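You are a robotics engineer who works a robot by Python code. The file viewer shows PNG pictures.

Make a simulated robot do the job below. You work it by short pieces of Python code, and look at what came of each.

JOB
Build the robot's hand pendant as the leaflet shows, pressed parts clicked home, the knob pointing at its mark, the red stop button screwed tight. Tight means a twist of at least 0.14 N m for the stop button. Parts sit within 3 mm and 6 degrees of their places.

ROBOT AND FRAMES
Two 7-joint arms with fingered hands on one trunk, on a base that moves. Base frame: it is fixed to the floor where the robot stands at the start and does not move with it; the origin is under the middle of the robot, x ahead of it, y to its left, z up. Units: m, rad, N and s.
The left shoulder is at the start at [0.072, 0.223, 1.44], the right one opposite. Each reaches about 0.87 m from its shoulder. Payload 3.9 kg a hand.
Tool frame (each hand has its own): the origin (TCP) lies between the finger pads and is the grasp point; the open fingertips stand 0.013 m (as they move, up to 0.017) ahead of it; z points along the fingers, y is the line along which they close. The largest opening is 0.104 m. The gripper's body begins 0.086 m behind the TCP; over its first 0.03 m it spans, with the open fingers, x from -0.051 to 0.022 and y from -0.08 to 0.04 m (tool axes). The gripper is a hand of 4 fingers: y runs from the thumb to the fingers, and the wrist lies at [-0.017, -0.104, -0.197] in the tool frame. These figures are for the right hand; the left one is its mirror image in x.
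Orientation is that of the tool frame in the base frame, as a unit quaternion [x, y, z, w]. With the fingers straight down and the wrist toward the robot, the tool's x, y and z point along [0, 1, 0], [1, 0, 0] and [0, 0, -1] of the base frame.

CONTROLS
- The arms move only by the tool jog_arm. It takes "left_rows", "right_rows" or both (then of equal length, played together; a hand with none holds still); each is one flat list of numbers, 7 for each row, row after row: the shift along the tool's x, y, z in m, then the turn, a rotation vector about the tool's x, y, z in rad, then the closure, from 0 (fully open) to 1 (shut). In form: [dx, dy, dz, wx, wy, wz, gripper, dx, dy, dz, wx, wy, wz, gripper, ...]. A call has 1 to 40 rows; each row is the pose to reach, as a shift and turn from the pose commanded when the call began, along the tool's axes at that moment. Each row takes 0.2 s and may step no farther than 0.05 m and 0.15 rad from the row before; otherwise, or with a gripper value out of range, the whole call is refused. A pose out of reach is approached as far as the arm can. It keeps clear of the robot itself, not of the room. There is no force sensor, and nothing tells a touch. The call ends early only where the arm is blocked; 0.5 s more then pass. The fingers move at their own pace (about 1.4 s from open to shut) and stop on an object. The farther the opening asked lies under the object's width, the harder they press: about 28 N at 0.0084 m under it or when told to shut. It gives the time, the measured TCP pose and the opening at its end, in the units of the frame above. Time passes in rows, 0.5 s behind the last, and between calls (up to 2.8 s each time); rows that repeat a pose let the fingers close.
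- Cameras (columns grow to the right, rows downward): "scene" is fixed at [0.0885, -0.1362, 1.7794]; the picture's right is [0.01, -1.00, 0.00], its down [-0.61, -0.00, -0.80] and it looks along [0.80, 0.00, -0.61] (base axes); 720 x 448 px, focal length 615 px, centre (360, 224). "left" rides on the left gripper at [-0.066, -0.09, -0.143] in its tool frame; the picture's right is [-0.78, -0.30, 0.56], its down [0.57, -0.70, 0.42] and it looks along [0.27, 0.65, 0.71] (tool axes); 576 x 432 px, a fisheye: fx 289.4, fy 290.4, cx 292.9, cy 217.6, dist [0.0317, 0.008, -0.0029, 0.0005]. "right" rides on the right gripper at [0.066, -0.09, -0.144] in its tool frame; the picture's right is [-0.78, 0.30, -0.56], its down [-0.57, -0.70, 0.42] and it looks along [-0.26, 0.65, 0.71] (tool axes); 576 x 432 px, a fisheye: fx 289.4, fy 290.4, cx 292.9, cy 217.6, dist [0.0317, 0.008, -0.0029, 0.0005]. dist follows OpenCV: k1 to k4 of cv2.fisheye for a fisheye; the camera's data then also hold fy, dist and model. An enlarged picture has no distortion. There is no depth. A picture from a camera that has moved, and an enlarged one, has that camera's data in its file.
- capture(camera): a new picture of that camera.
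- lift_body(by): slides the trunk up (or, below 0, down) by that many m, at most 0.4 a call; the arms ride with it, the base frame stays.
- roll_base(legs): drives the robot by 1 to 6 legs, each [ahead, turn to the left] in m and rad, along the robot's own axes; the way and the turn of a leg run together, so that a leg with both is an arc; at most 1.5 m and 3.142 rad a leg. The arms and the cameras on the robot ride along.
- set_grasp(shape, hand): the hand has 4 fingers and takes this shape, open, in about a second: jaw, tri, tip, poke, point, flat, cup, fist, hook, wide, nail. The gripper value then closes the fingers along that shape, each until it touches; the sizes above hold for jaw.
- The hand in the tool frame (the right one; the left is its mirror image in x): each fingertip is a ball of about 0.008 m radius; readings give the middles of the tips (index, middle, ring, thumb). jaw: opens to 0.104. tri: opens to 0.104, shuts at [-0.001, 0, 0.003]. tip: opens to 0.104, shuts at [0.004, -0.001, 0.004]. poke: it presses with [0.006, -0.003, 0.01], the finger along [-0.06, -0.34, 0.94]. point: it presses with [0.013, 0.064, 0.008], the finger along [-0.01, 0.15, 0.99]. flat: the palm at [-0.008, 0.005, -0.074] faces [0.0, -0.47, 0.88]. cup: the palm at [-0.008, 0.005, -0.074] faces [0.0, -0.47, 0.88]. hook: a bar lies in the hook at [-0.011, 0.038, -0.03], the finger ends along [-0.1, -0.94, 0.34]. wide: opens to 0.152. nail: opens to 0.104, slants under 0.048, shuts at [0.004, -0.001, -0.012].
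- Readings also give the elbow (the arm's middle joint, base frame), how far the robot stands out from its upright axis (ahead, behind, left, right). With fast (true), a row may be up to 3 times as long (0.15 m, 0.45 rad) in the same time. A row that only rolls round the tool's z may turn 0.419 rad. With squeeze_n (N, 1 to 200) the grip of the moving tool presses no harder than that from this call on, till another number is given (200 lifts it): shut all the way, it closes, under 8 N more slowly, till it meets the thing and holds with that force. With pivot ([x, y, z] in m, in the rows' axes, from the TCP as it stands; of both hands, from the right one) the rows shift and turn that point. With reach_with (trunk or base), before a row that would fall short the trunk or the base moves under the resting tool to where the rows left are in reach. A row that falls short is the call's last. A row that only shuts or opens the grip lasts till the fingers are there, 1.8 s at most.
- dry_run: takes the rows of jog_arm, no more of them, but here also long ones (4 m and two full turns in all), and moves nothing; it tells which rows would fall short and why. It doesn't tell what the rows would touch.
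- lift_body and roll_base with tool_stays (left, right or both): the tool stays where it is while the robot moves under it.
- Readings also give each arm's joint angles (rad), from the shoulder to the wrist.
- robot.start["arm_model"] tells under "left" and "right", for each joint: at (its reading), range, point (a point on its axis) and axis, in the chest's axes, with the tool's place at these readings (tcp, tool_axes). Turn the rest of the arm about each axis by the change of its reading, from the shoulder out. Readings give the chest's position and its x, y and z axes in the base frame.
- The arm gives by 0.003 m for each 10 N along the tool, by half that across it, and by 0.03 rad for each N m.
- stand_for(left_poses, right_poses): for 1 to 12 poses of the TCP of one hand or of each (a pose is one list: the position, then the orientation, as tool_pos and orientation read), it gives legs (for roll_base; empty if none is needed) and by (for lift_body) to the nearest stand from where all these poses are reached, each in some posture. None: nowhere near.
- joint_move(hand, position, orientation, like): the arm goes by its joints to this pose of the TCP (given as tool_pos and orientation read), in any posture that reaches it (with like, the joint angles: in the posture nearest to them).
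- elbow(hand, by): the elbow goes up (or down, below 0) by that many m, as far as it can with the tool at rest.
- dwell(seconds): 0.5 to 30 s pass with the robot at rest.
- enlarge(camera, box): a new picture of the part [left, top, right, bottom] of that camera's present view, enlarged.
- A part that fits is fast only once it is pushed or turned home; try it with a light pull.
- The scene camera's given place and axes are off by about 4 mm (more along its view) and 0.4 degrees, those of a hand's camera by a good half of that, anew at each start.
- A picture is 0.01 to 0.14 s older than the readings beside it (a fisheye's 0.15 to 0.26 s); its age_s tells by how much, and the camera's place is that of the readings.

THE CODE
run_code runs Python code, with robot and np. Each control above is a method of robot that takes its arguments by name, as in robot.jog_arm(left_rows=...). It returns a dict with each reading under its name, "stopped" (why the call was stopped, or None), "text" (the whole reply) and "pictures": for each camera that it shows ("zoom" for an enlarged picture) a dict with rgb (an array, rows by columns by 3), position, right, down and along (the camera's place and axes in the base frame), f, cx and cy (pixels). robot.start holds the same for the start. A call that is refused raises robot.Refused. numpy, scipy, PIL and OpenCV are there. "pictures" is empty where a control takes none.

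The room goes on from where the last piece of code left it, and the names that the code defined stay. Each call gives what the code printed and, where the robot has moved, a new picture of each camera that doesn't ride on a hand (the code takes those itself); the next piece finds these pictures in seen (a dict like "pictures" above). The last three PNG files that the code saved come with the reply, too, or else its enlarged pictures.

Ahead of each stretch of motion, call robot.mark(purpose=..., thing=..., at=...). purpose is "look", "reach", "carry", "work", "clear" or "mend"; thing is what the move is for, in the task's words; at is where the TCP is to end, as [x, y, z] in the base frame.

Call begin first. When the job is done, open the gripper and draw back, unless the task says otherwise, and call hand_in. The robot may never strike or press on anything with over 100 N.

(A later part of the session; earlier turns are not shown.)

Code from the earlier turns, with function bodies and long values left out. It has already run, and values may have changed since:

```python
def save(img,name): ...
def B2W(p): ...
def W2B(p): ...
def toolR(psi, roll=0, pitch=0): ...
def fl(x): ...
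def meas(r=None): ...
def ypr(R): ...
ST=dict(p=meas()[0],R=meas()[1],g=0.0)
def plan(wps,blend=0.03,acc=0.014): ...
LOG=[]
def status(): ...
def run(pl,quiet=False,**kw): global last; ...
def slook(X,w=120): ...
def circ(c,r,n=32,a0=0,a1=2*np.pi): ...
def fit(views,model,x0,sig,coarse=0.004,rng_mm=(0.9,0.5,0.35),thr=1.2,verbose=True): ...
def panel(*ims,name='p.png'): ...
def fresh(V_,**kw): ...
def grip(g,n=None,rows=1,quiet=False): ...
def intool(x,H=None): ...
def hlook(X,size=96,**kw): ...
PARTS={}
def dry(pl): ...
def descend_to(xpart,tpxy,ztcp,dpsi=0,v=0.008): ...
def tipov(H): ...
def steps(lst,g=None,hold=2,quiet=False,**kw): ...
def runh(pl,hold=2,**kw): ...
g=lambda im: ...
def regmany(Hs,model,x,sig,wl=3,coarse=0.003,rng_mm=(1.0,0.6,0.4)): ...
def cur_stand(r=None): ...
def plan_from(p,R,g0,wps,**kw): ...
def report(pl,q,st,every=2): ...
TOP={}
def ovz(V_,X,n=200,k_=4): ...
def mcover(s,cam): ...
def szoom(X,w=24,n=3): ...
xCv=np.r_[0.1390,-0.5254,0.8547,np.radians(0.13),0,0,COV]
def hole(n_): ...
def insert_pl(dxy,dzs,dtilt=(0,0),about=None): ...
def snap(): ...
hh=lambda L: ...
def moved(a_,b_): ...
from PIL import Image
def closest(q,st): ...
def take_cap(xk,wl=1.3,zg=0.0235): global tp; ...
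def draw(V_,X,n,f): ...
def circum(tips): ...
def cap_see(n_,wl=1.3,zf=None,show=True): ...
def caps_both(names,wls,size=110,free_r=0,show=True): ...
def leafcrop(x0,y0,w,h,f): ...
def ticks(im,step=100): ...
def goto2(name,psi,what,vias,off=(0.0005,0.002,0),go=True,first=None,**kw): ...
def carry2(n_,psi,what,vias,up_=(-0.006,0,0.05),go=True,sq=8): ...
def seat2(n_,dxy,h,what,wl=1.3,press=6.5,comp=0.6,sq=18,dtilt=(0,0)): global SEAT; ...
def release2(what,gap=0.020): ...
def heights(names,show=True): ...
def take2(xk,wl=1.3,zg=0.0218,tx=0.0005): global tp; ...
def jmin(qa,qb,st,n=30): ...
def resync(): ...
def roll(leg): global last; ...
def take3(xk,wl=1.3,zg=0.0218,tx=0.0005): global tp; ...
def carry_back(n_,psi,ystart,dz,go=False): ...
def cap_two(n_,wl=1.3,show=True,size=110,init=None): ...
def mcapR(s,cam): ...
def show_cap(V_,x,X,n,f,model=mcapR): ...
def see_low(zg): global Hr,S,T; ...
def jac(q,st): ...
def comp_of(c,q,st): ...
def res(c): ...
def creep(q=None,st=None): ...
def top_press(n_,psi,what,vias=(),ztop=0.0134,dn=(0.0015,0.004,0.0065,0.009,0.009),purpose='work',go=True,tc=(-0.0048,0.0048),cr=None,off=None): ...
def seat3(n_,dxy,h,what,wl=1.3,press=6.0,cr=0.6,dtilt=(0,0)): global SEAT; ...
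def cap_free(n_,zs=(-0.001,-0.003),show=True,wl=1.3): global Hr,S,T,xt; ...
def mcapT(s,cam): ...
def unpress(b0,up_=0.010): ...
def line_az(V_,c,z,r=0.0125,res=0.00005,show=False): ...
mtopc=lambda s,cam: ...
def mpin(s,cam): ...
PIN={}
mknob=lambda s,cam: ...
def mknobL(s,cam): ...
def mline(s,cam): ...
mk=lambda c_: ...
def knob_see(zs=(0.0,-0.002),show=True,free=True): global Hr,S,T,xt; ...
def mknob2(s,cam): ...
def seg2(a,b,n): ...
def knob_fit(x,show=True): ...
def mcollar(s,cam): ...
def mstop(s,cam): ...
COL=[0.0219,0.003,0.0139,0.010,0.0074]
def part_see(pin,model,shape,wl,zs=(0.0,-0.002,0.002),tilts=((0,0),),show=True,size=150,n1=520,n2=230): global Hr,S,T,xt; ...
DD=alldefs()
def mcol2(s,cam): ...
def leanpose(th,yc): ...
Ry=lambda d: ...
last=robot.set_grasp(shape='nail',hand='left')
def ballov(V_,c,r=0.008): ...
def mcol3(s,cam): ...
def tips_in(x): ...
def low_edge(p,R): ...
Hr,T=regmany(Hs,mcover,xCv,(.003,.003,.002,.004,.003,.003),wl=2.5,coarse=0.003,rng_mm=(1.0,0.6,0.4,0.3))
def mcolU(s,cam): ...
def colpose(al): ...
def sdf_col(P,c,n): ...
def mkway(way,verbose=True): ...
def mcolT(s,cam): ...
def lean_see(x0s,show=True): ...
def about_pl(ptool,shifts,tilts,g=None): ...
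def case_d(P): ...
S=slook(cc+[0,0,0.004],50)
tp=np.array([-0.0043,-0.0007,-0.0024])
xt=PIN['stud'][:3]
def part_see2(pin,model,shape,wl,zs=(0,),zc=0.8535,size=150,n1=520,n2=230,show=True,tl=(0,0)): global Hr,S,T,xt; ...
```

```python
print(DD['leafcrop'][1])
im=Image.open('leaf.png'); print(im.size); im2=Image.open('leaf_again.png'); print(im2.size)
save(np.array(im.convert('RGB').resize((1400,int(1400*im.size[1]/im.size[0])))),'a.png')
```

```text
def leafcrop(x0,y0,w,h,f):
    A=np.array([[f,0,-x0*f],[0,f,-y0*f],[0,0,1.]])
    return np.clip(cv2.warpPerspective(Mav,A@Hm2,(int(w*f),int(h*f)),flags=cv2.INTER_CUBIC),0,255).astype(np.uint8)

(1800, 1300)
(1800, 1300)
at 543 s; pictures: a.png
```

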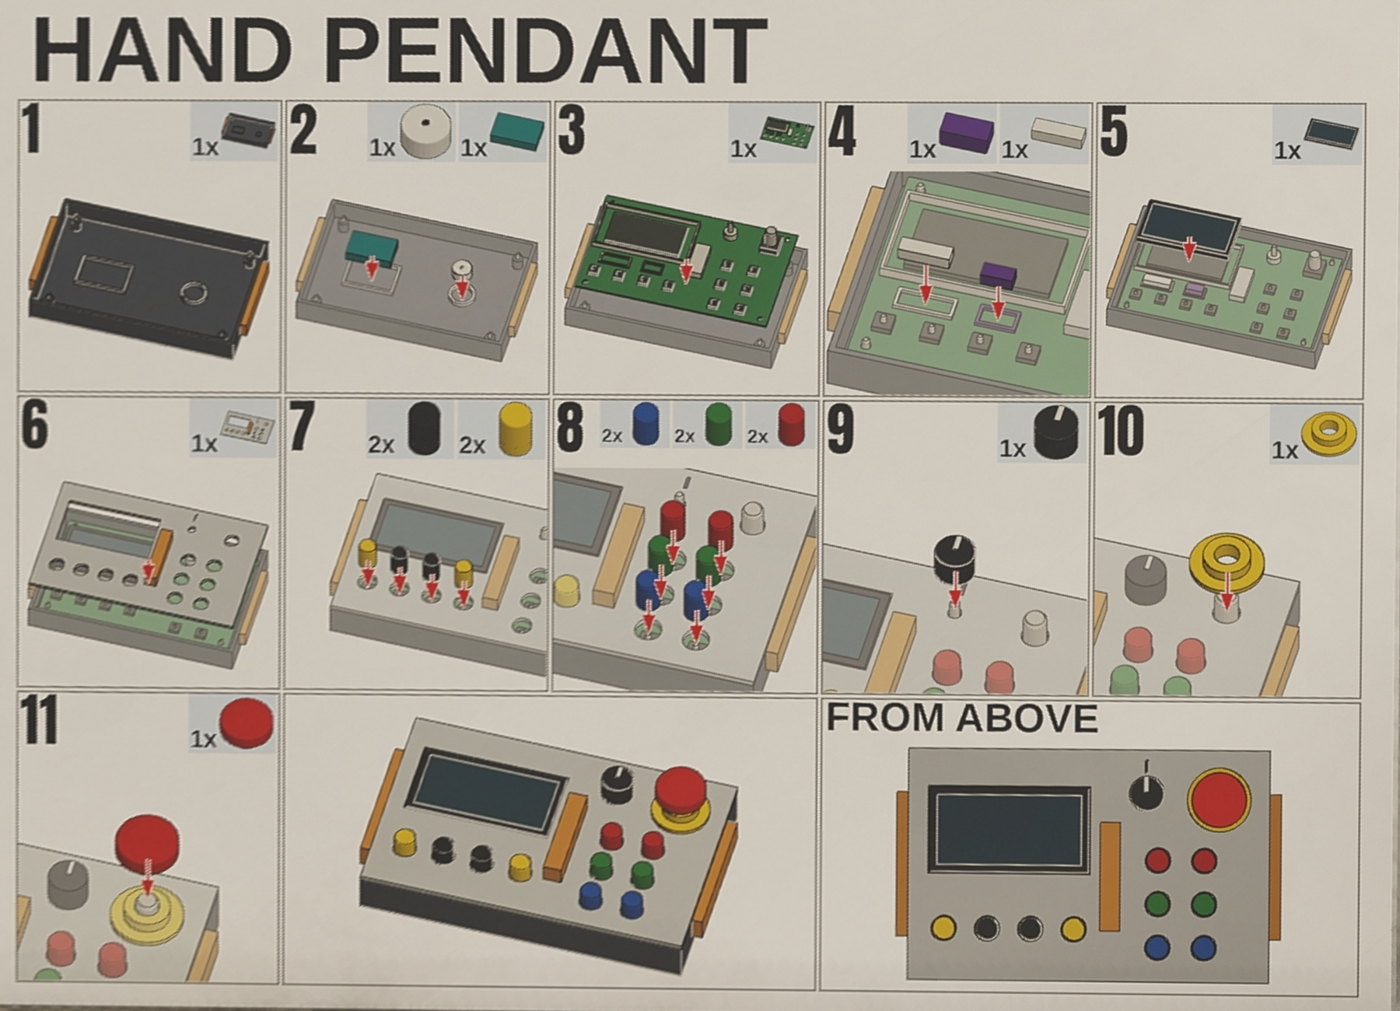

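```python
runh(insert_pl((0.3,-0.3),[-2.5,-5.5,-8,-9.6],dtilt=(-0.3,0.8)),hold=2)
x=part_see2('stud',mcollar,COL,0.8,zs=(-0.001,0,0.001,0.002))
```

```text
t 544.1 stop None | meas [ 187.8 -613.6  851.3] [-51.7  -3.2  -0.4] | cmd [ 187.5 -612.6  850.9] [-52.   -3.2  -0.2] | gap 0.0364 | elbow [-0.02  -0.232  1.168] chest z 1.4364 
  q [-0.03, 0.497, -1.107, 1.693, -0.084, -0.62, 0.545] tips [[-9.1, 24.9, -11.0], [10.8, -3.2, -53.2], [30.1, -4.6, -60.2], [0.0, -28.3, -13.0]]
fit [ 141.88 -525.7   856.06] deg [-0.11  0.04  0.11] shape [159.8  249.7   23.9   54.8   60.11 112.15   8.55   8.     3.99] ['25/340 0.07mm', '13/340 0.09mm', '30/340 0.12mm', '12/340 0.04mm']
fit [ 138.19 -524.65  854.7 ] deg [0.09 0.   0.  ] shape [159.8  249.7   23.9   54.8   60.11 112.15   8.55   8.     3.99] ['134/340 0.16mm']
prior [-2.72 -0.44 -1.98]
  foot [-3.2  -0.91 -2.35] tilt [ 0.2 -0.5] [92, 24]
  foot [-3.3  -0.84 -2.2 ] tilt [ 0.2 -0.5] [90, 26]
  foot [-2.85 -1.11 -2.86] tilt [-0.  -0.7] [92, 22]
at 544 s; pictures: scene, p.png
```

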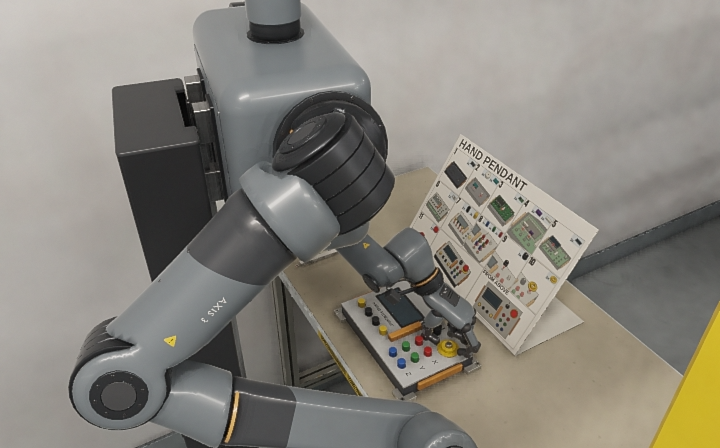

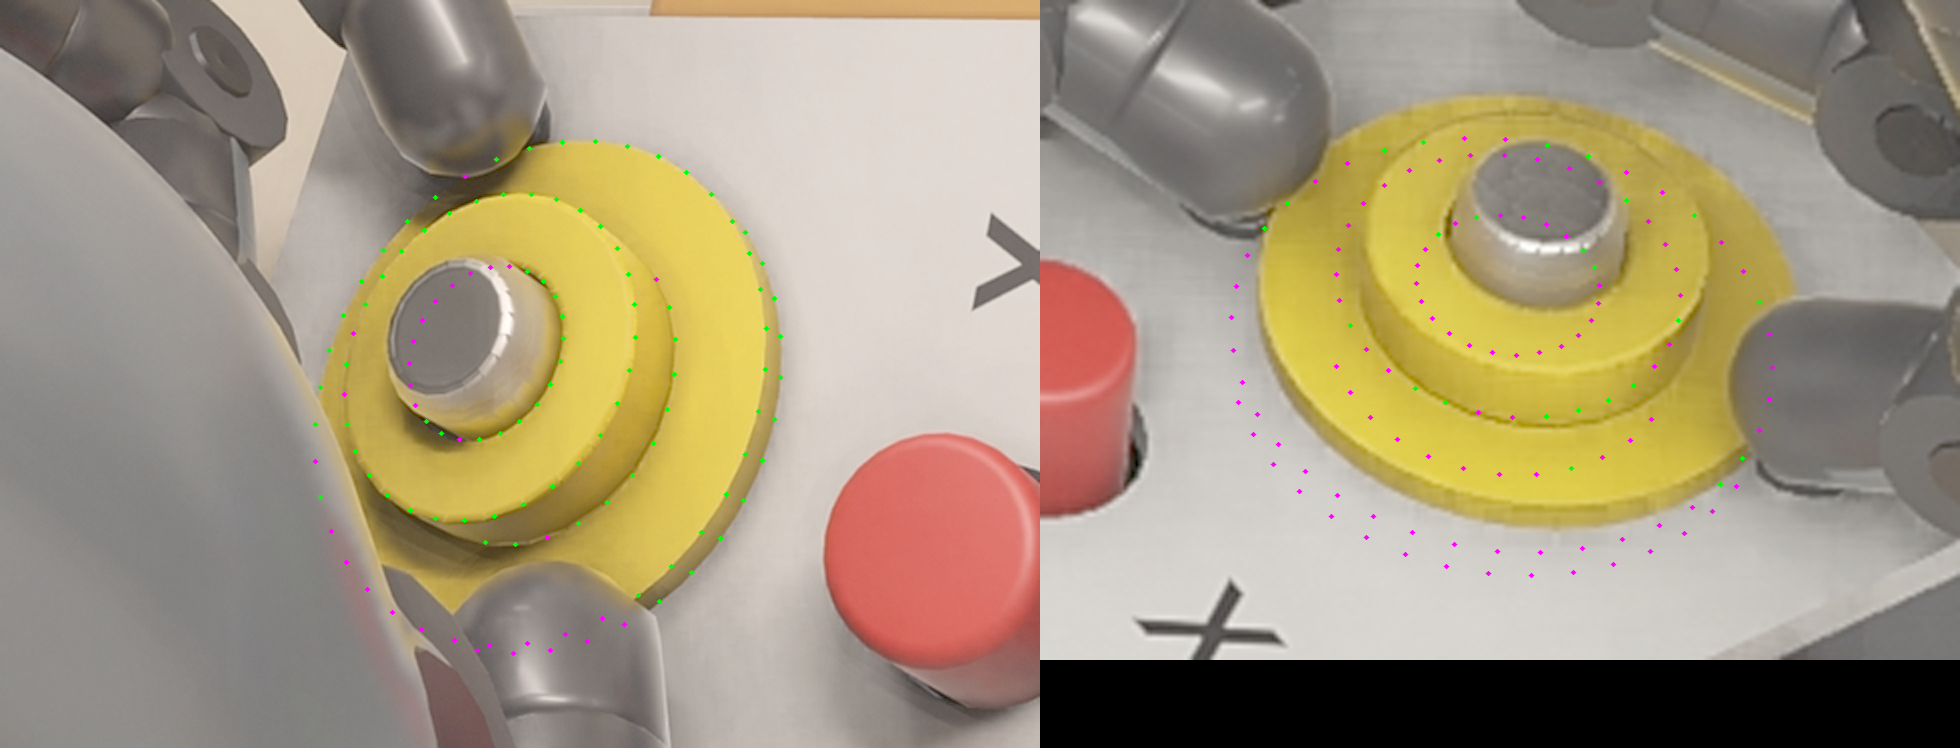

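```python
def hreg(extra,pts=None,**kw):
    pts=pts or [(hole('yR'),130),(hole('zR')+[-0.01,-0.01,0],130),(hole('s4')+[0.01,-0.02,0],150)]
    Hs=[hlook(a,b) for a,b in pts]+extra
    Hr,T=regmany(Hs,mcover,xCv,(.003,.003,.002,.004,.002,.002),wl=2.5,coarse=0.003,rng_mm=(1.0,0.6,0.4,0.3))
    return Hr[len(pts):],T
def two_see(model,shape,x0,wl,Hx,S,zs=(0,),sig=(.002,.002,.002,0,.05,.05),n1=520,n2=230,show=True):
    out=[]
    for dz in zs:
        Q=[fresh(Hx,wl=wl),fresh(S,wl=wl)]; x=fit(Q,model,np.r_[x0[:3]+[0,0,dz],x0[3:6],shape],list(sig)+[0]*len(shape),coarse=0.0015,rng_mm=(1.2,0.8,0.6,0.4),verbose=False); n=[int(q['ov'][-1][1].sum()) for q in Q]; out.append((sum(n),x,Q,n))
    out.sort(key=lambda t:-t[0])
    for _,x,Q,n in out[:3]: print('  foot',((x[:3]-xt)*1000).round(2),'tilt',np.degrees(x[4:6]).round(1),n)
    _,x,Q,n=out[0]
    if show: panel(ovz(Q[0],x[:3]+[0,0,0.004],n1,2),ovz(Q[1],x[:3]+[0,0,0.004],n2,4))
    return x
Hr,T=hreg([hlook(xt+[0,0,0.004],150)])
x=two_see(mcollar,COL,np.r_[xt,0,0,0],0.8,Hr[0],S,zs=(0,0.001,0.002))
```

```text
fit [ 137.9  -526.96  854.3 ] deg [0.08 0.34 0.04] shape [159.8  249.7   23.9   54.8   60.11 112.15   8.55   8.     3.99] ['36/340 0.10mm', '38/340 0.12mm', '46/340 0.13mm', '31/340 0.07mm']
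  foot [ 0.27  0.3  -0.06] tilt [-0.1 -0.3] [92, 102]
  foot [ 0.28  0.29 -0.06] tilt [-0.1 -0.3] [91, 102]
  foot [ 0.27  0.29 -0.06] tilt [-0.1 -0.3] [91, 101]
at 544 s; pictures: p.png
```

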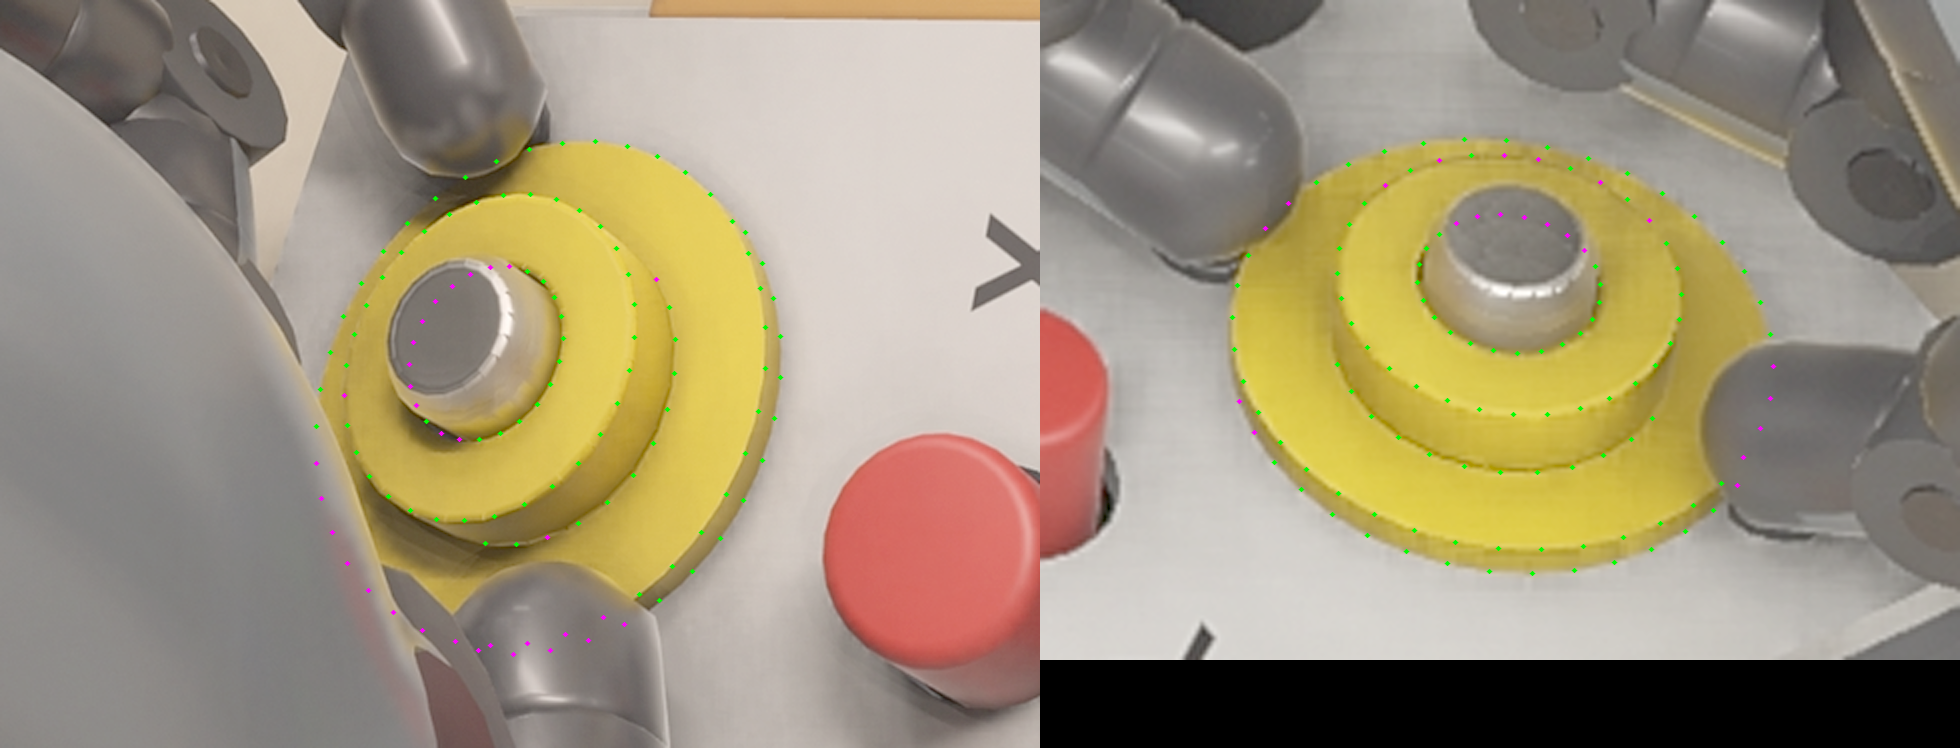

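```python
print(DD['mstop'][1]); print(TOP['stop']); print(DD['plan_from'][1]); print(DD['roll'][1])
q0=np.array(last['left_joint angles']); st0=cur_stand()
ps0=np.r_[xt[:2],0.882]
for lst in (range(-50,61,10),range(-50,-151,-10)):
    pl=[(ps0,toolR(a),1) for a in np.linspace(lst[0],lst[-1],(len(lst)-1)*2+1)]
    Q=report(pl,q0,st0,2)
```

```text
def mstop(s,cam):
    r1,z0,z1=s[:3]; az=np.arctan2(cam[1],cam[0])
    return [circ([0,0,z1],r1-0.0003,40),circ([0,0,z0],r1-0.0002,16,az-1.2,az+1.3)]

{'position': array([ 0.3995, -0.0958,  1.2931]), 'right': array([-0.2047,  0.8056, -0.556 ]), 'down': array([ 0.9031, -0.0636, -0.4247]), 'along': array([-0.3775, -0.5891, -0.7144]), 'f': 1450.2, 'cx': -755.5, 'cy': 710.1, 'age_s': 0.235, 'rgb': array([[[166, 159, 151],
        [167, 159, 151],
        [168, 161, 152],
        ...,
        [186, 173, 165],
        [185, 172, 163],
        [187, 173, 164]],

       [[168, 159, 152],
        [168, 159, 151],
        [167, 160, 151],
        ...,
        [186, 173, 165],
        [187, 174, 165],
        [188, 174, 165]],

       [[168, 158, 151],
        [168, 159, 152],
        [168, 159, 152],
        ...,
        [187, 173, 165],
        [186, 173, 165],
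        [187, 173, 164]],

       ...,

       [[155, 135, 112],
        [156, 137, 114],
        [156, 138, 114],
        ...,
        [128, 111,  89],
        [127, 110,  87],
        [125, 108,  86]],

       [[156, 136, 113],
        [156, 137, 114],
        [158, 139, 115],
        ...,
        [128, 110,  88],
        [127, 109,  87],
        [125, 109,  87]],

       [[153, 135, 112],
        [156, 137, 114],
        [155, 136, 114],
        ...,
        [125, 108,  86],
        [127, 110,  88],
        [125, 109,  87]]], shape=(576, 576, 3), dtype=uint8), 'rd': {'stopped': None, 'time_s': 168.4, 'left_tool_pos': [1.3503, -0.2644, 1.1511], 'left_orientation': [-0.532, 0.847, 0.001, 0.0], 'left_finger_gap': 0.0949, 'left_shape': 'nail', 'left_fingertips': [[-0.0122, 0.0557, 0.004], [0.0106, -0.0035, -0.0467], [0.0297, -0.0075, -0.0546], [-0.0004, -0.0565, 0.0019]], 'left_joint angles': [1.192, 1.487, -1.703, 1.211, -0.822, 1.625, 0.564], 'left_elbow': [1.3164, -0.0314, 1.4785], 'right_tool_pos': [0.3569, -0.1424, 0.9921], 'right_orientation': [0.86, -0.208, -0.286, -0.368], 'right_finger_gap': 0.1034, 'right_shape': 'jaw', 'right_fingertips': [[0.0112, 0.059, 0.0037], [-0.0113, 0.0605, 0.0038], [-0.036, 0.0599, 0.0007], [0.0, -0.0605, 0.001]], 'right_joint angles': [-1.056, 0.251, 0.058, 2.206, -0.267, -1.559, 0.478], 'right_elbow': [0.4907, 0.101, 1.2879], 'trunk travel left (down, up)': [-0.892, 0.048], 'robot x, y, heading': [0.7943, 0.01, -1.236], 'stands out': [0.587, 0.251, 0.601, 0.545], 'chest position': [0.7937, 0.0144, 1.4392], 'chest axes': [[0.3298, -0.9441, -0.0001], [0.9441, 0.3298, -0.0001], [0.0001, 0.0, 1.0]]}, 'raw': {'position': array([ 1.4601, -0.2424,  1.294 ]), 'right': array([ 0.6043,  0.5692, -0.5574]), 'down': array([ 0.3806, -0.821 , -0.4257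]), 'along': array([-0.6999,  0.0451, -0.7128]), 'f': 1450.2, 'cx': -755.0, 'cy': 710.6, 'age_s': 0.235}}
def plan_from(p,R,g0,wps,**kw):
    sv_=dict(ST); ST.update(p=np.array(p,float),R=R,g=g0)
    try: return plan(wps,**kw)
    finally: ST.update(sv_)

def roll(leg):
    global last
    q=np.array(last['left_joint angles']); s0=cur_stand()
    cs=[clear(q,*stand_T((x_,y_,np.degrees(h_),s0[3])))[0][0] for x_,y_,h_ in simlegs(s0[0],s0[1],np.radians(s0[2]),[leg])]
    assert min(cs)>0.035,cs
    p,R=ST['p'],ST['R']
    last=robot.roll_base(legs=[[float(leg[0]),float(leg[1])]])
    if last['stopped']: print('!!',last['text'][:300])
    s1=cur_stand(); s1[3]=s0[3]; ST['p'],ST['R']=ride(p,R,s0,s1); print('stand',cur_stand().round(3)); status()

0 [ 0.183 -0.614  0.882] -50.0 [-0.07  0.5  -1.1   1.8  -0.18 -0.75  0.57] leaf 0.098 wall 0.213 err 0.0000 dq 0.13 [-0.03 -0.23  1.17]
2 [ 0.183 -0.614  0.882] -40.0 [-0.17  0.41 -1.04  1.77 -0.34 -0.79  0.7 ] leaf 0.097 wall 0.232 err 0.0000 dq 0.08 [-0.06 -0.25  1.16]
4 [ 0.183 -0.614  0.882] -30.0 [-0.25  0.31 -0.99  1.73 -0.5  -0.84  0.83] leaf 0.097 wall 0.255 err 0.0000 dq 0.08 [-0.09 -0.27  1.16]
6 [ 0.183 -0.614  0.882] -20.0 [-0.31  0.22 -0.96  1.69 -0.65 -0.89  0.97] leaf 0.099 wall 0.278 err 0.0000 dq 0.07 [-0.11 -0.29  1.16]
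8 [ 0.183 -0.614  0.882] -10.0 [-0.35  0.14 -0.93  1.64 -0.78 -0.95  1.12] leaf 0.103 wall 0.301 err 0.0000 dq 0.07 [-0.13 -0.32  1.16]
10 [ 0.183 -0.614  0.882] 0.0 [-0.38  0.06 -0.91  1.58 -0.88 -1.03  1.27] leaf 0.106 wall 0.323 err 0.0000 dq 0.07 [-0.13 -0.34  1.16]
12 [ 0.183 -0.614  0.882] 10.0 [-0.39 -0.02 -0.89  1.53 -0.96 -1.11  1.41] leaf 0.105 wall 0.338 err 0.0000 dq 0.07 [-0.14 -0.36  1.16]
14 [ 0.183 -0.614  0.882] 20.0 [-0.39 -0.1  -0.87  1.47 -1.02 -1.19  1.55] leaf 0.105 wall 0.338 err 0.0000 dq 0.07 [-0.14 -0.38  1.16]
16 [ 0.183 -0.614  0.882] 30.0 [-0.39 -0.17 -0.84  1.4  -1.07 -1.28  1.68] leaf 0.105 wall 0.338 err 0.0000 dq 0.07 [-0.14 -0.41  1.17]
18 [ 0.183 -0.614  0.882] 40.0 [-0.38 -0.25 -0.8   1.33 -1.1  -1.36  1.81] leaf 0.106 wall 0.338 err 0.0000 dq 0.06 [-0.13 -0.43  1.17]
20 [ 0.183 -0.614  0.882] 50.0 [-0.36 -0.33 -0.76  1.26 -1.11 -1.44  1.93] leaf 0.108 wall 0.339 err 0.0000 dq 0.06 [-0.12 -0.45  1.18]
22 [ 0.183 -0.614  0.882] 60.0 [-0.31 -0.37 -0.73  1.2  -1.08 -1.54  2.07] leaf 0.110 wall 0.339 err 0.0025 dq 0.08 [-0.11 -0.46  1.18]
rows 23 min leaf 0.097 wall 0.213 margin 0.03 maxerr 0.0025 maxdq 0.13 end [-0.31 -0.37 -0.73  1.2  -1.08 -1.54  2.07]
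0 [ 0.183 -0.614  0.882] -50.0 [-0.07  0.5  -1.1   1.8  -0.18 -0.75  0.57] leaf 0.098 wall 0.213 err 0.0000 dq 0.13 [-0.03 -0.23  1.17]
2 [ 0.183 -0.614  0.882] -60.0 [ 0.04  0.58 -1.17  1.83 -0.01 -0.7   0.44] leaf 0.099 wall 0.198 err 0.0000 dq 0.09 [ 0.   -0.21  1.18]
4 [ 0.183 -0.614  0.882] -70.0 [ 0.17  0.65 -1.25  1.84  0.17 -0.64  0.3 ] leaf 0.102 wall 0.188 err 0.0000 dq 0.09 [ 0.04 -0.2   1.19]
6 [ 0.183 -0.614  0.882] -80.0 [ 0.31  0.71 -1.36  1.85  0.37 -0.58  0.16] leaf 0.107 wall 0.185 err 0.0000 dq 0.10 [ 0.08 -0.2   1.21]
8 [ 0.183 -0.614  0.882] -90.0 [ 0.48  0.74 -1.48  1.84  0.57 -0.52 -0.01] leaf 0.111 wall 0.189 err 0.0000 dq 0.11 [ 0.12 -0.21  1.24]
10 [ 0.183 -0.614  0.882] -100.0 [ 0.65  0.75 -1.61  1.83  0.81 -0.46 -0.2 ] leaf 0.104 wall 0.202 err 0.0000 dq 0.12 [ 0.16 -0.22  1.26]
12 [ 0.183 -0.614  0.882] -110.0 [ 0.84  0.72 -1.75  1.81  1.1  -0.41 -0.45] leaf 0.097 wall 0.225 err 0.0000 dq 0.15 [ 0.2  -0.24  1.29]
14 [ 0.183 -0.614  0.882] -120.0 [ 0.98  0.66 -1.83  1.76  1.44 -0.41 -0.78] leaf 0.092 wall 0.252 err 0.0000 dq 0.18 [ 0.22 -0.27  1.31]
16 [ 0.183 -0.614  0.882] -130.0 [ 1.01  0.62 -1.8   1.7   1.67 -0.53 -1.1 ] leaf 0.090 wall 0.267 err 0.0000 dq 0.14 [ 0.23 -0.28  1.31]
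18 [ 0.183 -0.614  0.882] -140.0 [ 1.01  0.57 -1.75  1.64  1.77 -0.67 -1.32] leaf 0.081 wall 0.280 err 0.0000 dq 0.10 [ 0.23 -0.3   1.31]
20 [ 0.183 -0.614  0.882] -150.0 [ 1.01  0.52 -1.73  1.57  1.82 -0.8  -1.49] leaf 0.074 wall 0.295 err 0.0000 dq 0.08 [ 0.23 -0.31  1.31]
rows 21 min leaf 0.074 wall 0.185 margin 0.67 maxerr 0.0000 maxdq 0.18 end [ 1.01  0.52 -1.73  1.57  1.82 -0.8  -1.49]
at 544 s; pictures: none, as the robot has not moved
```

```python
p=ST['p']; R=ST['R']
for psf in (10,18,28):
    pl=plan_from(p,R,0.555,[(p+[0,0,0.035],toolR(-50),0.5,0.02),([0.15,-0.42,0.915],toolR(-25),0.3,0.045),([0.10,-0.22,0.915],toolR(psf-6),0.1,0.045),([0.049,-0.100,0.885],toolR(psf),0.0,0.04),([0.049,-0.098,0.84],toolR(psf),0.0,0.02)],blend=0.06)
    print(psf); Q=report(pl,q0,st0,3 if psf==18 else 0)
    print(dry(pl))
save(g(szoom([0.049,-0.098,0.835],40)),'a.png')
```

```text
10
rows 19 min leaf 0.083 wall 0.091 margin 0.03 maxerr 0.0192 maxdq 0.13 end [-1.01  0.49  0.    1.55 -0.51  0.07  1.15]
every row is in reach
18
0 [ 0.188 -0.613  0.863] -51.0 [-0.04  0.5  -1.1   1.74 -0.11 -0.67  0.55] leaf 0.083 wall 0.213 err 0.0000 dq 0.05 [-0.02 -0.23  1.17]
3 [ 0.177 -0.558  0.894] -43.0 [-0.22  0.61 -1.01  1.93 -0.26 -0.74  0.65] leaf 0.108 wall 0.178 err 0.0000 dq 0.10 [-0.07 -0.19  1.19]
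6 [ 0.152 -0.432  0.912] -26.0 [-0.6   0.77 -0.74  2.09 -0.43 -0.62  0.88] leaf 0.139 wall 0.130 err 0.0000 dq 0.13 [-0.15 -0.15  1.25]
9 [ 0.123 -0.31   0.915] -5.0 [-0.96  0.69 -0.41  2.09 -0.58 -0.47  1.13] leaf 0.172 wall 0.146 err 0.0000 dq 0.11 [-0.24 -0.16  1.3 ]
12 [ 0.088 -0.194  0.908] 13.0 [-1.12  0.57 -0.15  1.99 -0.57 -0.32  1.28] leaf 0.201 wall 0.176 err 0.0039 dq 0.07 [-0.28 -0.19  1.33]
15 [ 0.051 -0.105  0.882] 18.0 [-1.12  0.52  0.01  1.76 -0.53 -0.09  1.3 ] leaf 0.260 wall 0.099 err 0.0029 dq 0.07 [-0.28 -0.2   1.32]
18 [ 0.049 -0.098  0.84 ] 18.0 [-1.01  0.43  0.02  1.58 -0.55 -0.02  1.24] leaf 0.255 wall 0.092 err 0.0000 dq 0.04 [-0.27 -0.22  1.29]
rows 19 min leaf 0.083 wall 0.092 margin 0.03 maxerr 0.0176 maxdq 0.13 end [-1.01  0.43  0.02  1.58 -0.55 -0.02  1.24]
every row is in reach
28
rows 20 min leaf 0.083 wall 0.088 margin 0.03 maxerr 0.0112 maxdq 0.13 end [-1.01  0.36  0.03  1.61 -0.6  -0.14  1.36]
every row is in reach
at 544 s; pictures: scene, a.png
```

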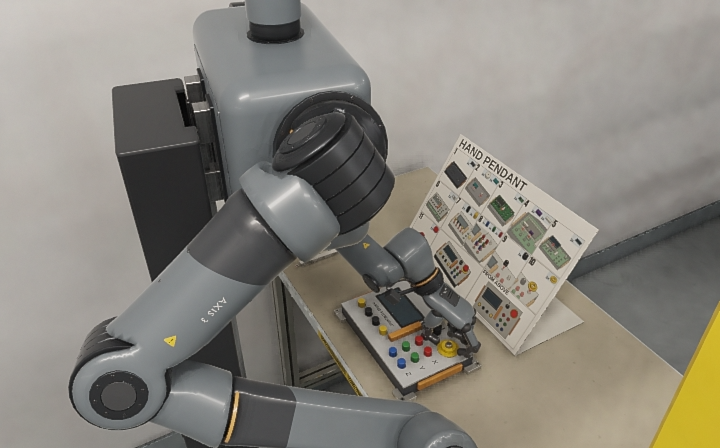

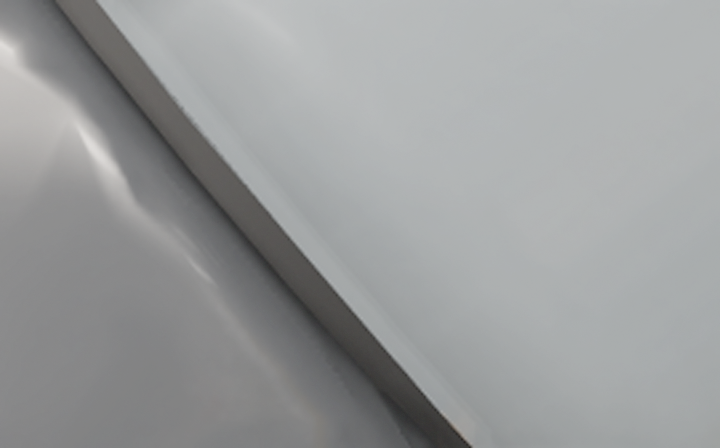

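```python
for st_,r_ in LOG:
    if r_['time_s']>230 and st_['p'][1]>-0.22:
        print(round(r_['time_s']),(st_['p']*1000).round(0),ypr(st_['R']).round(0),np.round(r_['left_joint angles'],2),W2B(r_['left_elbow']).round(2),'err',((W2B(r_['left_tool_pos'])-st_['p'])*1000).round(1),r_['chest position'][2])
save(g(TOP['stop']['rgb']),'a.png'); print({k_:v for k_,v in PARTS.items() if 'stop' in k_})
```

```text
262 [389. -26. 868.] [12.  0.  0.] [-0.04  1.05 -0.61  1.12  0.65 -0.22  0.77] [ 0.02 -0.11  1.28] err [0.5 0.8 0.7] 1.438
263 [390. -26. 843.] [12.  0.  0.] [ 0.04  0.99 -0.68  0.99  0.69 -0.16  0.72] [ 0.04 -0.13  1.27] err [1.6 0.6 0.3] 1.438
265 [390. -26. 843.] [12.  0.  0.] [ 0.03  0.99 -0.67  0.99  0.69 -0.16  0.72] [ 0.03 -0.12  1.27] err [1.4 0.7 0.5] 1.438
276 [100. -15. 868.] [17.  0.  0.] [-0.94  0.74 -0.    1.53  0.01 -0.03  0.98] [-0.22 -0.15  1.31] err [-0.3  0.7 -0.5] 1.44
278 [101. -15. 844.] [17.  0.  0.] [-0.87  0.7  -0.03  1.43  0.    0.    0.95] [-0.21 -0.15  1.29] err [-1.1  1.5 -1.3] 1.44
279 [101. -15. 844.] [17.  0.  0.] [-0.87  0.7  -0.03  1.43  0.    0.    0.95] [-0.21 -0.15  1.29] err [-1.1  1.4 -1.2] 1.44
327 [ 33. -15. 868.] [18.  0.  0.] [-1.05  0.61  0.07  1.5  -0.24  0.1   1.12] [-0.25 -0.17  1.32] err [-1.   1.   1.1] 1.4397
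328 [ 33. -16. 844.] [18.  0.  0.] [-0.98  0.58  0.05  1.4  -0.24  0.12  1.08] [-0.24 -0.18  1.3 ] err [0.7 0.1 0.6] 1.4397
329 [ 33. -16. 844.] [18.  0.  0.] [-0.98  0.58  0.05  1.41 -0.24  0.12  1.08] [-0.24 -0.18  1.3 ] err [0.5 0.2 0.7] 1.4397
454 [490. -15. 928.] [18.  0.  0.] [ 0.54  1.2  -1.36  0.96  0.93 -0.17  1.07] [ 0.12 -0.12  1.34] err [ 0.   0.  -0.7] 1.4381
457 [491. -15. 843.] [18.  0.  0.] [ 0.58  1.1  -1.46  0.83  1.03 -0.12  1.02] [ 0.13 -0.14  1.26] err [ 0.  -0.9  1.8] 1.3768
458 [491. -15. 843.] [18.  0.  0.] [ 0.58  1.1  -1.45  0.83  1.03 -0.12  1.02] [ 0.13 -0.14  1.26] err [ 0.1 -0.8  2.3] 1.3768
487 [342. -17. 865.] [70.  0.  0.] [-0.12  0.85 -0.39  1.25  0.12 -0.97  1.83] [-0.01 -0.14  1.24] err [-1.4 -1.2  0.2] 1.4378
488 [345. -15. 837.] [70.  0.  0.] [-0.05  0.79 -0.43  1.1   0.09 -0.9   1.84] [ 0.01 -0.15  1.22] err [ 0.4 -2.4  1.1] 1.4353
490 [345. -15. 837.] [70.  0.  0.] [-0.05  0.79 -0.43  1.1   0.09 -0.9   1.84] [ 0.   -0.15  1.22] err [-0.5 -0.5  0.8] 1.436
{}
at 544 s; pictures: a.png
```

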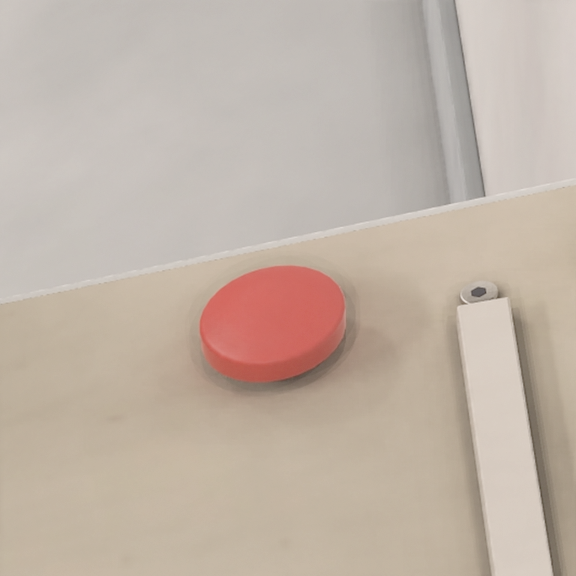

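```python
robot.mark(purpose='clear',thing='yellow collar',at=fl(B2W(ST['p']+[0,0,0.035])))
grip(0.555,quiet=True)
p=ST['p']; RB2=toolR(24)
pl=plan([(p+[0,0,0.036],toolR(-51),0.555,0.018),([0.16,-0.43,0.905],toolR(-26),0.4,0.045),([0.125,-0.23,0.895],toolR(14),0.2,0.045),([0.052,-0.100,0.876],RB2,0.0,0.04)],blend=0.05)
Q=report(pl,np.array(last['left_joint angles']),cur_stand(),0); d=dry(pl); print(d); assert d.startswith('every')
print([(a[0]*1000).round(0).tolist() for a in pl[:6]])
run(pl[:3],quiet=True)
robot.mark(purpose='reach',thing='red stop button',at=fl(B2W([0.049,-0.098,0.838])))
run(pl[3:])
last=robot.set_grasp(shape='tri',hand='left'); ST['g']=0.0; status()
c=np.array([0.049,-0.098,0.836]); H=hlook(c,130); save(g(H['rgb']),'a.png')
```

```text
rows 18 min leaf 0.083 wall 0.091 margin 0.05 maxerr 0.0000 maxdq 0.12 end [-1.1   0.47  0.01  1.75 -0.52 -0.16  1.34]
every row is in reach
[[188.0, -613.0, 863.0], [187.0, -611.0, 879.0], [186.0, -600.0, 888.0], [181.0, -570.0, 891.0], [175.0, -529.0, 895.0], [169.0, -486.0, 899.0]]
t 551.1 stop None | meas [  51.1 -102.2  876.5] [24.   0.  -0.3] | cmd [  52. -100.  876.] [24.  0.  0.] | gap 0.094 | elbow [-0.284 -0.216  1.311] chest z 1.4362 
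  q [-1.107, 0.449, 0.019, 1.756, -0.513, -0.152, 1.304] tips [[-12.4, 58.4, 3.0], [11.2, -2.8, -46.0], [29.5, -7.2, -53.7], [0.4, -59.7, 0.9]]
t 552.1 stop None | meas [  51.3 -102.3  876.5] [24.1  0.1 -0.4] | cmd [  52. -100.  876.] [24.  0.  0.] | gap 0.0987 | elbow [-0.284 -0.216  1.311] chest z 1.4363 
  q [-1.107, 0.449, 0.019, 1.756, -0.513, -0.152, 1.304] tips [[-11.9, 58.6, 3.5], [11.2, 57.0, 3.7], [29.5, -7.2, -53.7], [0.4, -59.7, 0.9]]
at 552 s; pictures: scene, a.png
```

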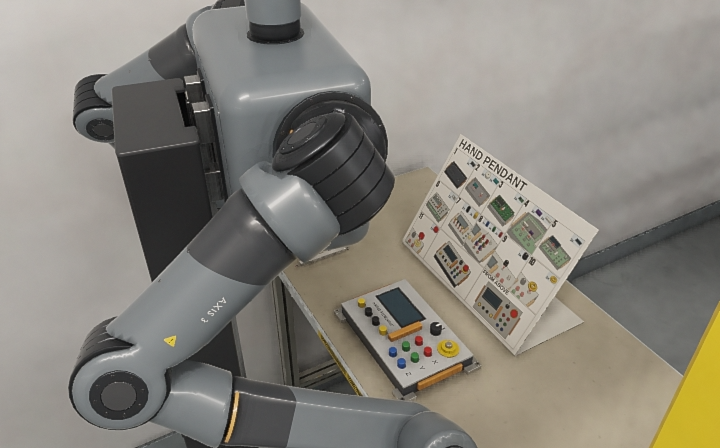

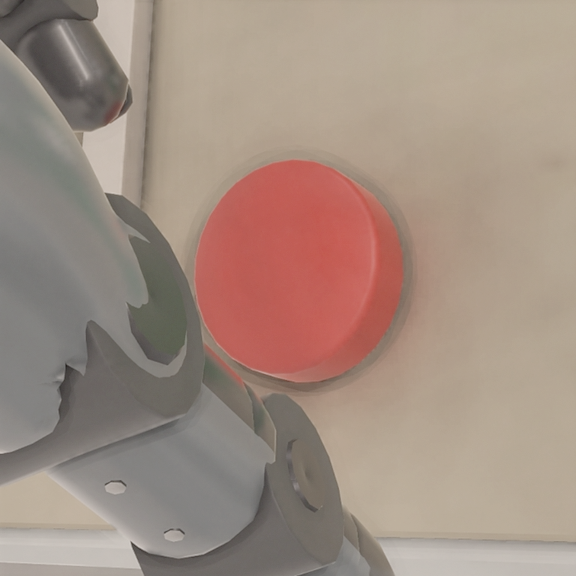

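```python
H1=H
def mstop2(s,cam):
    r1,hh=s[:2]; az=np.arctan2(cam[1],cam[0])
    return [circ([0,0,-0.0002],r1-0.0003,48),circ([0,0,-hh+0.0002],r1-0.0003,20,az-1.2,az+1.3)]
Q=[fresh(H1,wl=0.8)]; xa=fit(Q,mstop2,np.r_[0.049,-0.098,0.8395,0,0,0,0.019,0.009],[.004,.004,0,0,0,0,.002,.002],coarse=0.004,rng_mm=(1.5,1,0.6,0.4))
Q2=[fresh(TOP['stop'],wl=0.8)]; xb=fit(Q2,mstop2,np.r_[0.049,-0.098,0.8395,0,0,0,0.019,0.009],[.004,.004,0,0,0,0,.002,.002],coarse=0.004,rng_mm=(1.5,1,0.6,0.4))
def rays2(Va,Xa,Vb,Xb):
    da=Xa-Va['position']; db=Xb-Vb['position']; t=np.linalg.lstsq(np.c_[da,-db],Vb['position']-Va['position'],rcond=None)[0]; return Va['position']+t[0]*da,Vb['position']+t[1]*db,t
print(rays2(H1,xa[:3],TOP['stop'],xb[:3]))
Sr=regmany([slook(xt+[-0.02,0.02,0],120)],mcover,xCv,(.001,.001,0,.002,0,0),wl=2.5,coarse=0.001)[0][0]
Q3=[fresh(Sr,wl=0.8)]; xc_=fit(Q3,mcollar,np.r_[xt,0,0,0,COL],[.002,.002,0,0,.05,.05]+[0]*5,coarse=0.001,rng_mm=(1,0.6,0.4)); print((xc_[:3]-xt)*1000)
panel(ovz(Q[0],xa[:3],400,2),ovz(Q3[0],xt+[0,0.015,0.005],300,3))
```

```text
fit [  48.45 -100.83  839.5 ] deg [0. 0. 0.] shape [19.05  9.57] ['67/68 0.06mm']
fit [ 47.76 -96.87 839.5 ] deg [0. 0. 0.] shape [19.1  9.7] ['66/68 0.12mm']
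(array([ 0.0489, -0.0999,  0.8378]), array([ 0.0474, -0.0969,  0.839 ]), array([1.0098, 1.0011]))
fit [ 138.15 -524.65  854.7 ] deg [0.09 0.   0.  ] shape [159.8  249.7   23.9   54.8   60.11 112.15   8.55   8.     3.99] ['155/340 0.14mm']
fit [ 183.53 -613.75  854.7 ] deg [ 0.   -0.    0.11] shape [21.9  3.  13.9 10.   7.4] ['109/124 0.17mm']
[0.1059 0.1799 0.    ]
at 552 s; pictures: p.png
```

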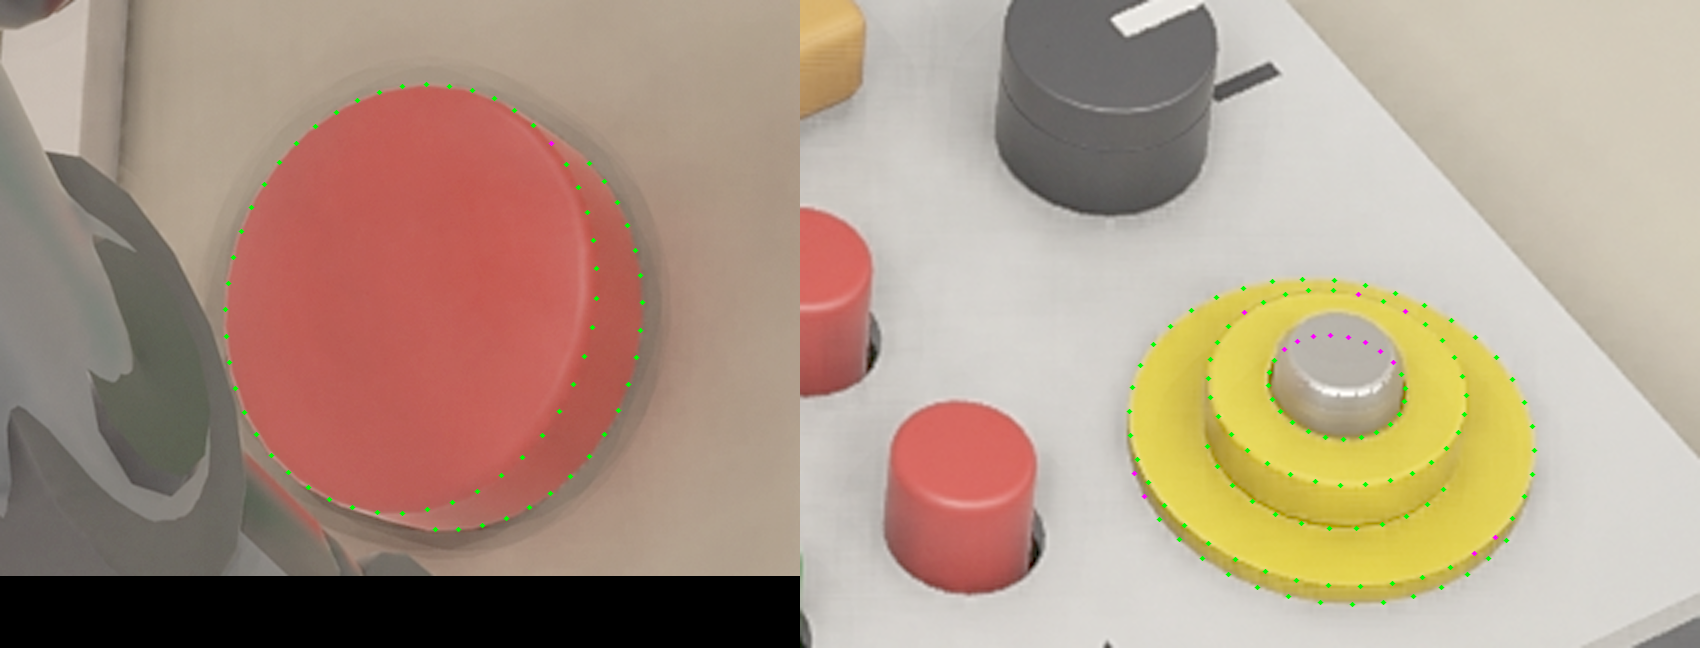

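```python
xS=xa.copy(); xS[2]=0.8392; xS[:2]=(H1['position']+(xa[:3]-H1['position'])*(H1['position'][2]-0.8392)/(H1['position'][2]-0.8395))[:2]
ST['g']=0.0
pl=descend_to(xS,(0.0004,0.0),0.8385); n_=len(pl); pl=[(a,b,min(0.5,0.5*(i+1)/(n_-1))) for i,(a,b,_) in enumerate(pl)]; print(n_)
runh(pl,hold=2,squeeze_n=12)
H=hlook(xS[:3]-[0,0,0.003],140); Q=[fresh(H,wl=0.8)]; xS2=fit(Q,mstop2,np.r_[xS[:6],0.019,0.0096],[.003,.003,0.002,0,0,0,0,0],coarse=0.003,rng_mm=(1.5,1,0.6,0.4)); print(intool(xS2)[0]*1000)
panel(ovz(Q[0],xS2[:3],576,1),tipov(H))
```

```text
5
t 554.0 stop None | meas [ 47.8 -99.4 837.5] [24.1  0.1 -0.4] | cmd [ 49.4 -98.8 838. ] [24.  0.  0.] | gap 0.0515 | elbow [-0.269 -0.236  1.28 ] chest z 1.4362 
  q [-1.004, 0.358, 0.038, 1.602, -0.545, -0.086, 1.244] tips [[-10.2, 32.4, 4.5], [11.0, 32.2, 3.6], [30.1, -6.6, -54.5], [0.0, -34.7, 2.7]]
fit [ 46.66 -99.59 839.53] deg [0. 0. 0.] shape [19.   9.6] ['53/68 0.07mm']
[ 0.3212 -1.1252 -2.0426]
at 554 s; pictures: scene, p.png
```

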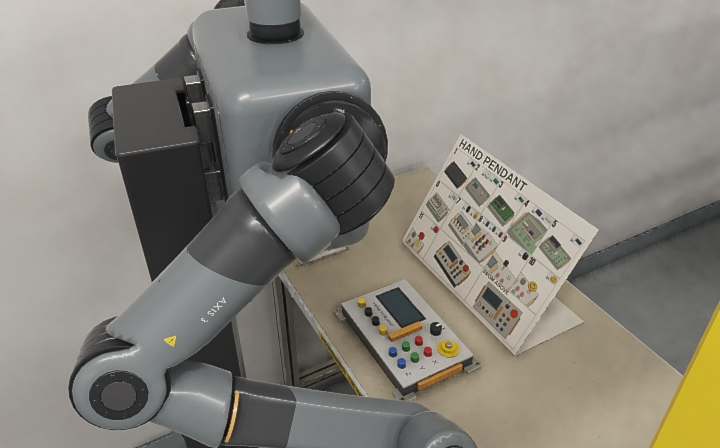

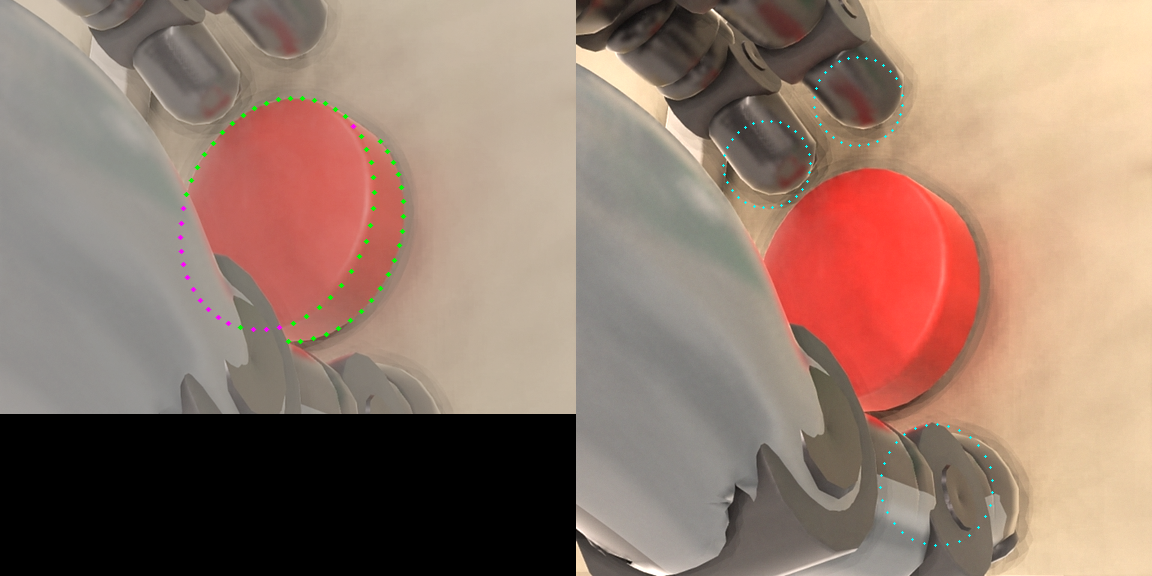

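```python
grip(1.0,12,rows=2)
robot.mark(purpose='carry',thing='red stop button',at=fl(B2W([0.183,-0.615,0.884])))
steps([[0,0,3],[0,0,9],[1,-1,16]],hold=2)
p,R=meas(); cc=p+R@np.array([0.0003,-0.001,-0.002])
H=hlook(cc-[0,0,0.003],140); Q=[fresh(H,wl=0.8)]; xS3=fit(Q,mstop2,np.r_[cc,0,0,0,0.019,0.0096],[.003,.003,0.002,0,0.05,0.05,0,0],coarse=0.003,rng_mm=(1.5,1,0.6,0.4)); a_,b_=intool(xS3); print(a_*1000,b_[:,2])
panel(ovz(Q[0],xS3[:3],576,1),tipov(H))
```

```text
t 555.5 stop None | meas [ 47.7 -99.3 837.5] [24.1  0.  -0.3] | cmd [ 49.4 -98.8 838. ] [24.  0.  0.] | gap 0.0299 | elbow [-0.269 -0.236  1.28 ] chest z 1.4362 
  q [-1.004, 0.358, 0.038, 1.602, -0.545, -0.086, 1.244] tips [[-9.1, 21.0, 4.1], [10.9, 21.8, 4.8], [30.1, -6.6, -57.2], [-1.1, -25.3, 3.4]]
t 556.7 stop None | meas [  49.7 -101.8  853.2] [24.1  0.1 -0.2] | cmd [ 50.4 -99.8 854. ] [24.  0.  0.] | gap 0.0287 | elbow [-0.276 -0.229  1.288] chest z 1.4362 
  q [-1.045, 0.391, 0.028, 1.669, -0.527, -0.115, 1.262] tips [[-9.1, 20.3, 3.7], [10.9, 21.8, 4.8], [29.6, -5.0, -64.3], [-1.1, -25.3, 3.4]]
fit [  48.08 -100.44  855.09] deg [0.   1.22 0.65] shape [19.   9.6] ['38/68 0.05mm']
[ 1.9217 -0.9087 -1.8893] [-0.0232  0.0043 -0.9997]
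at 557 s; pictures: scene, p.png
```

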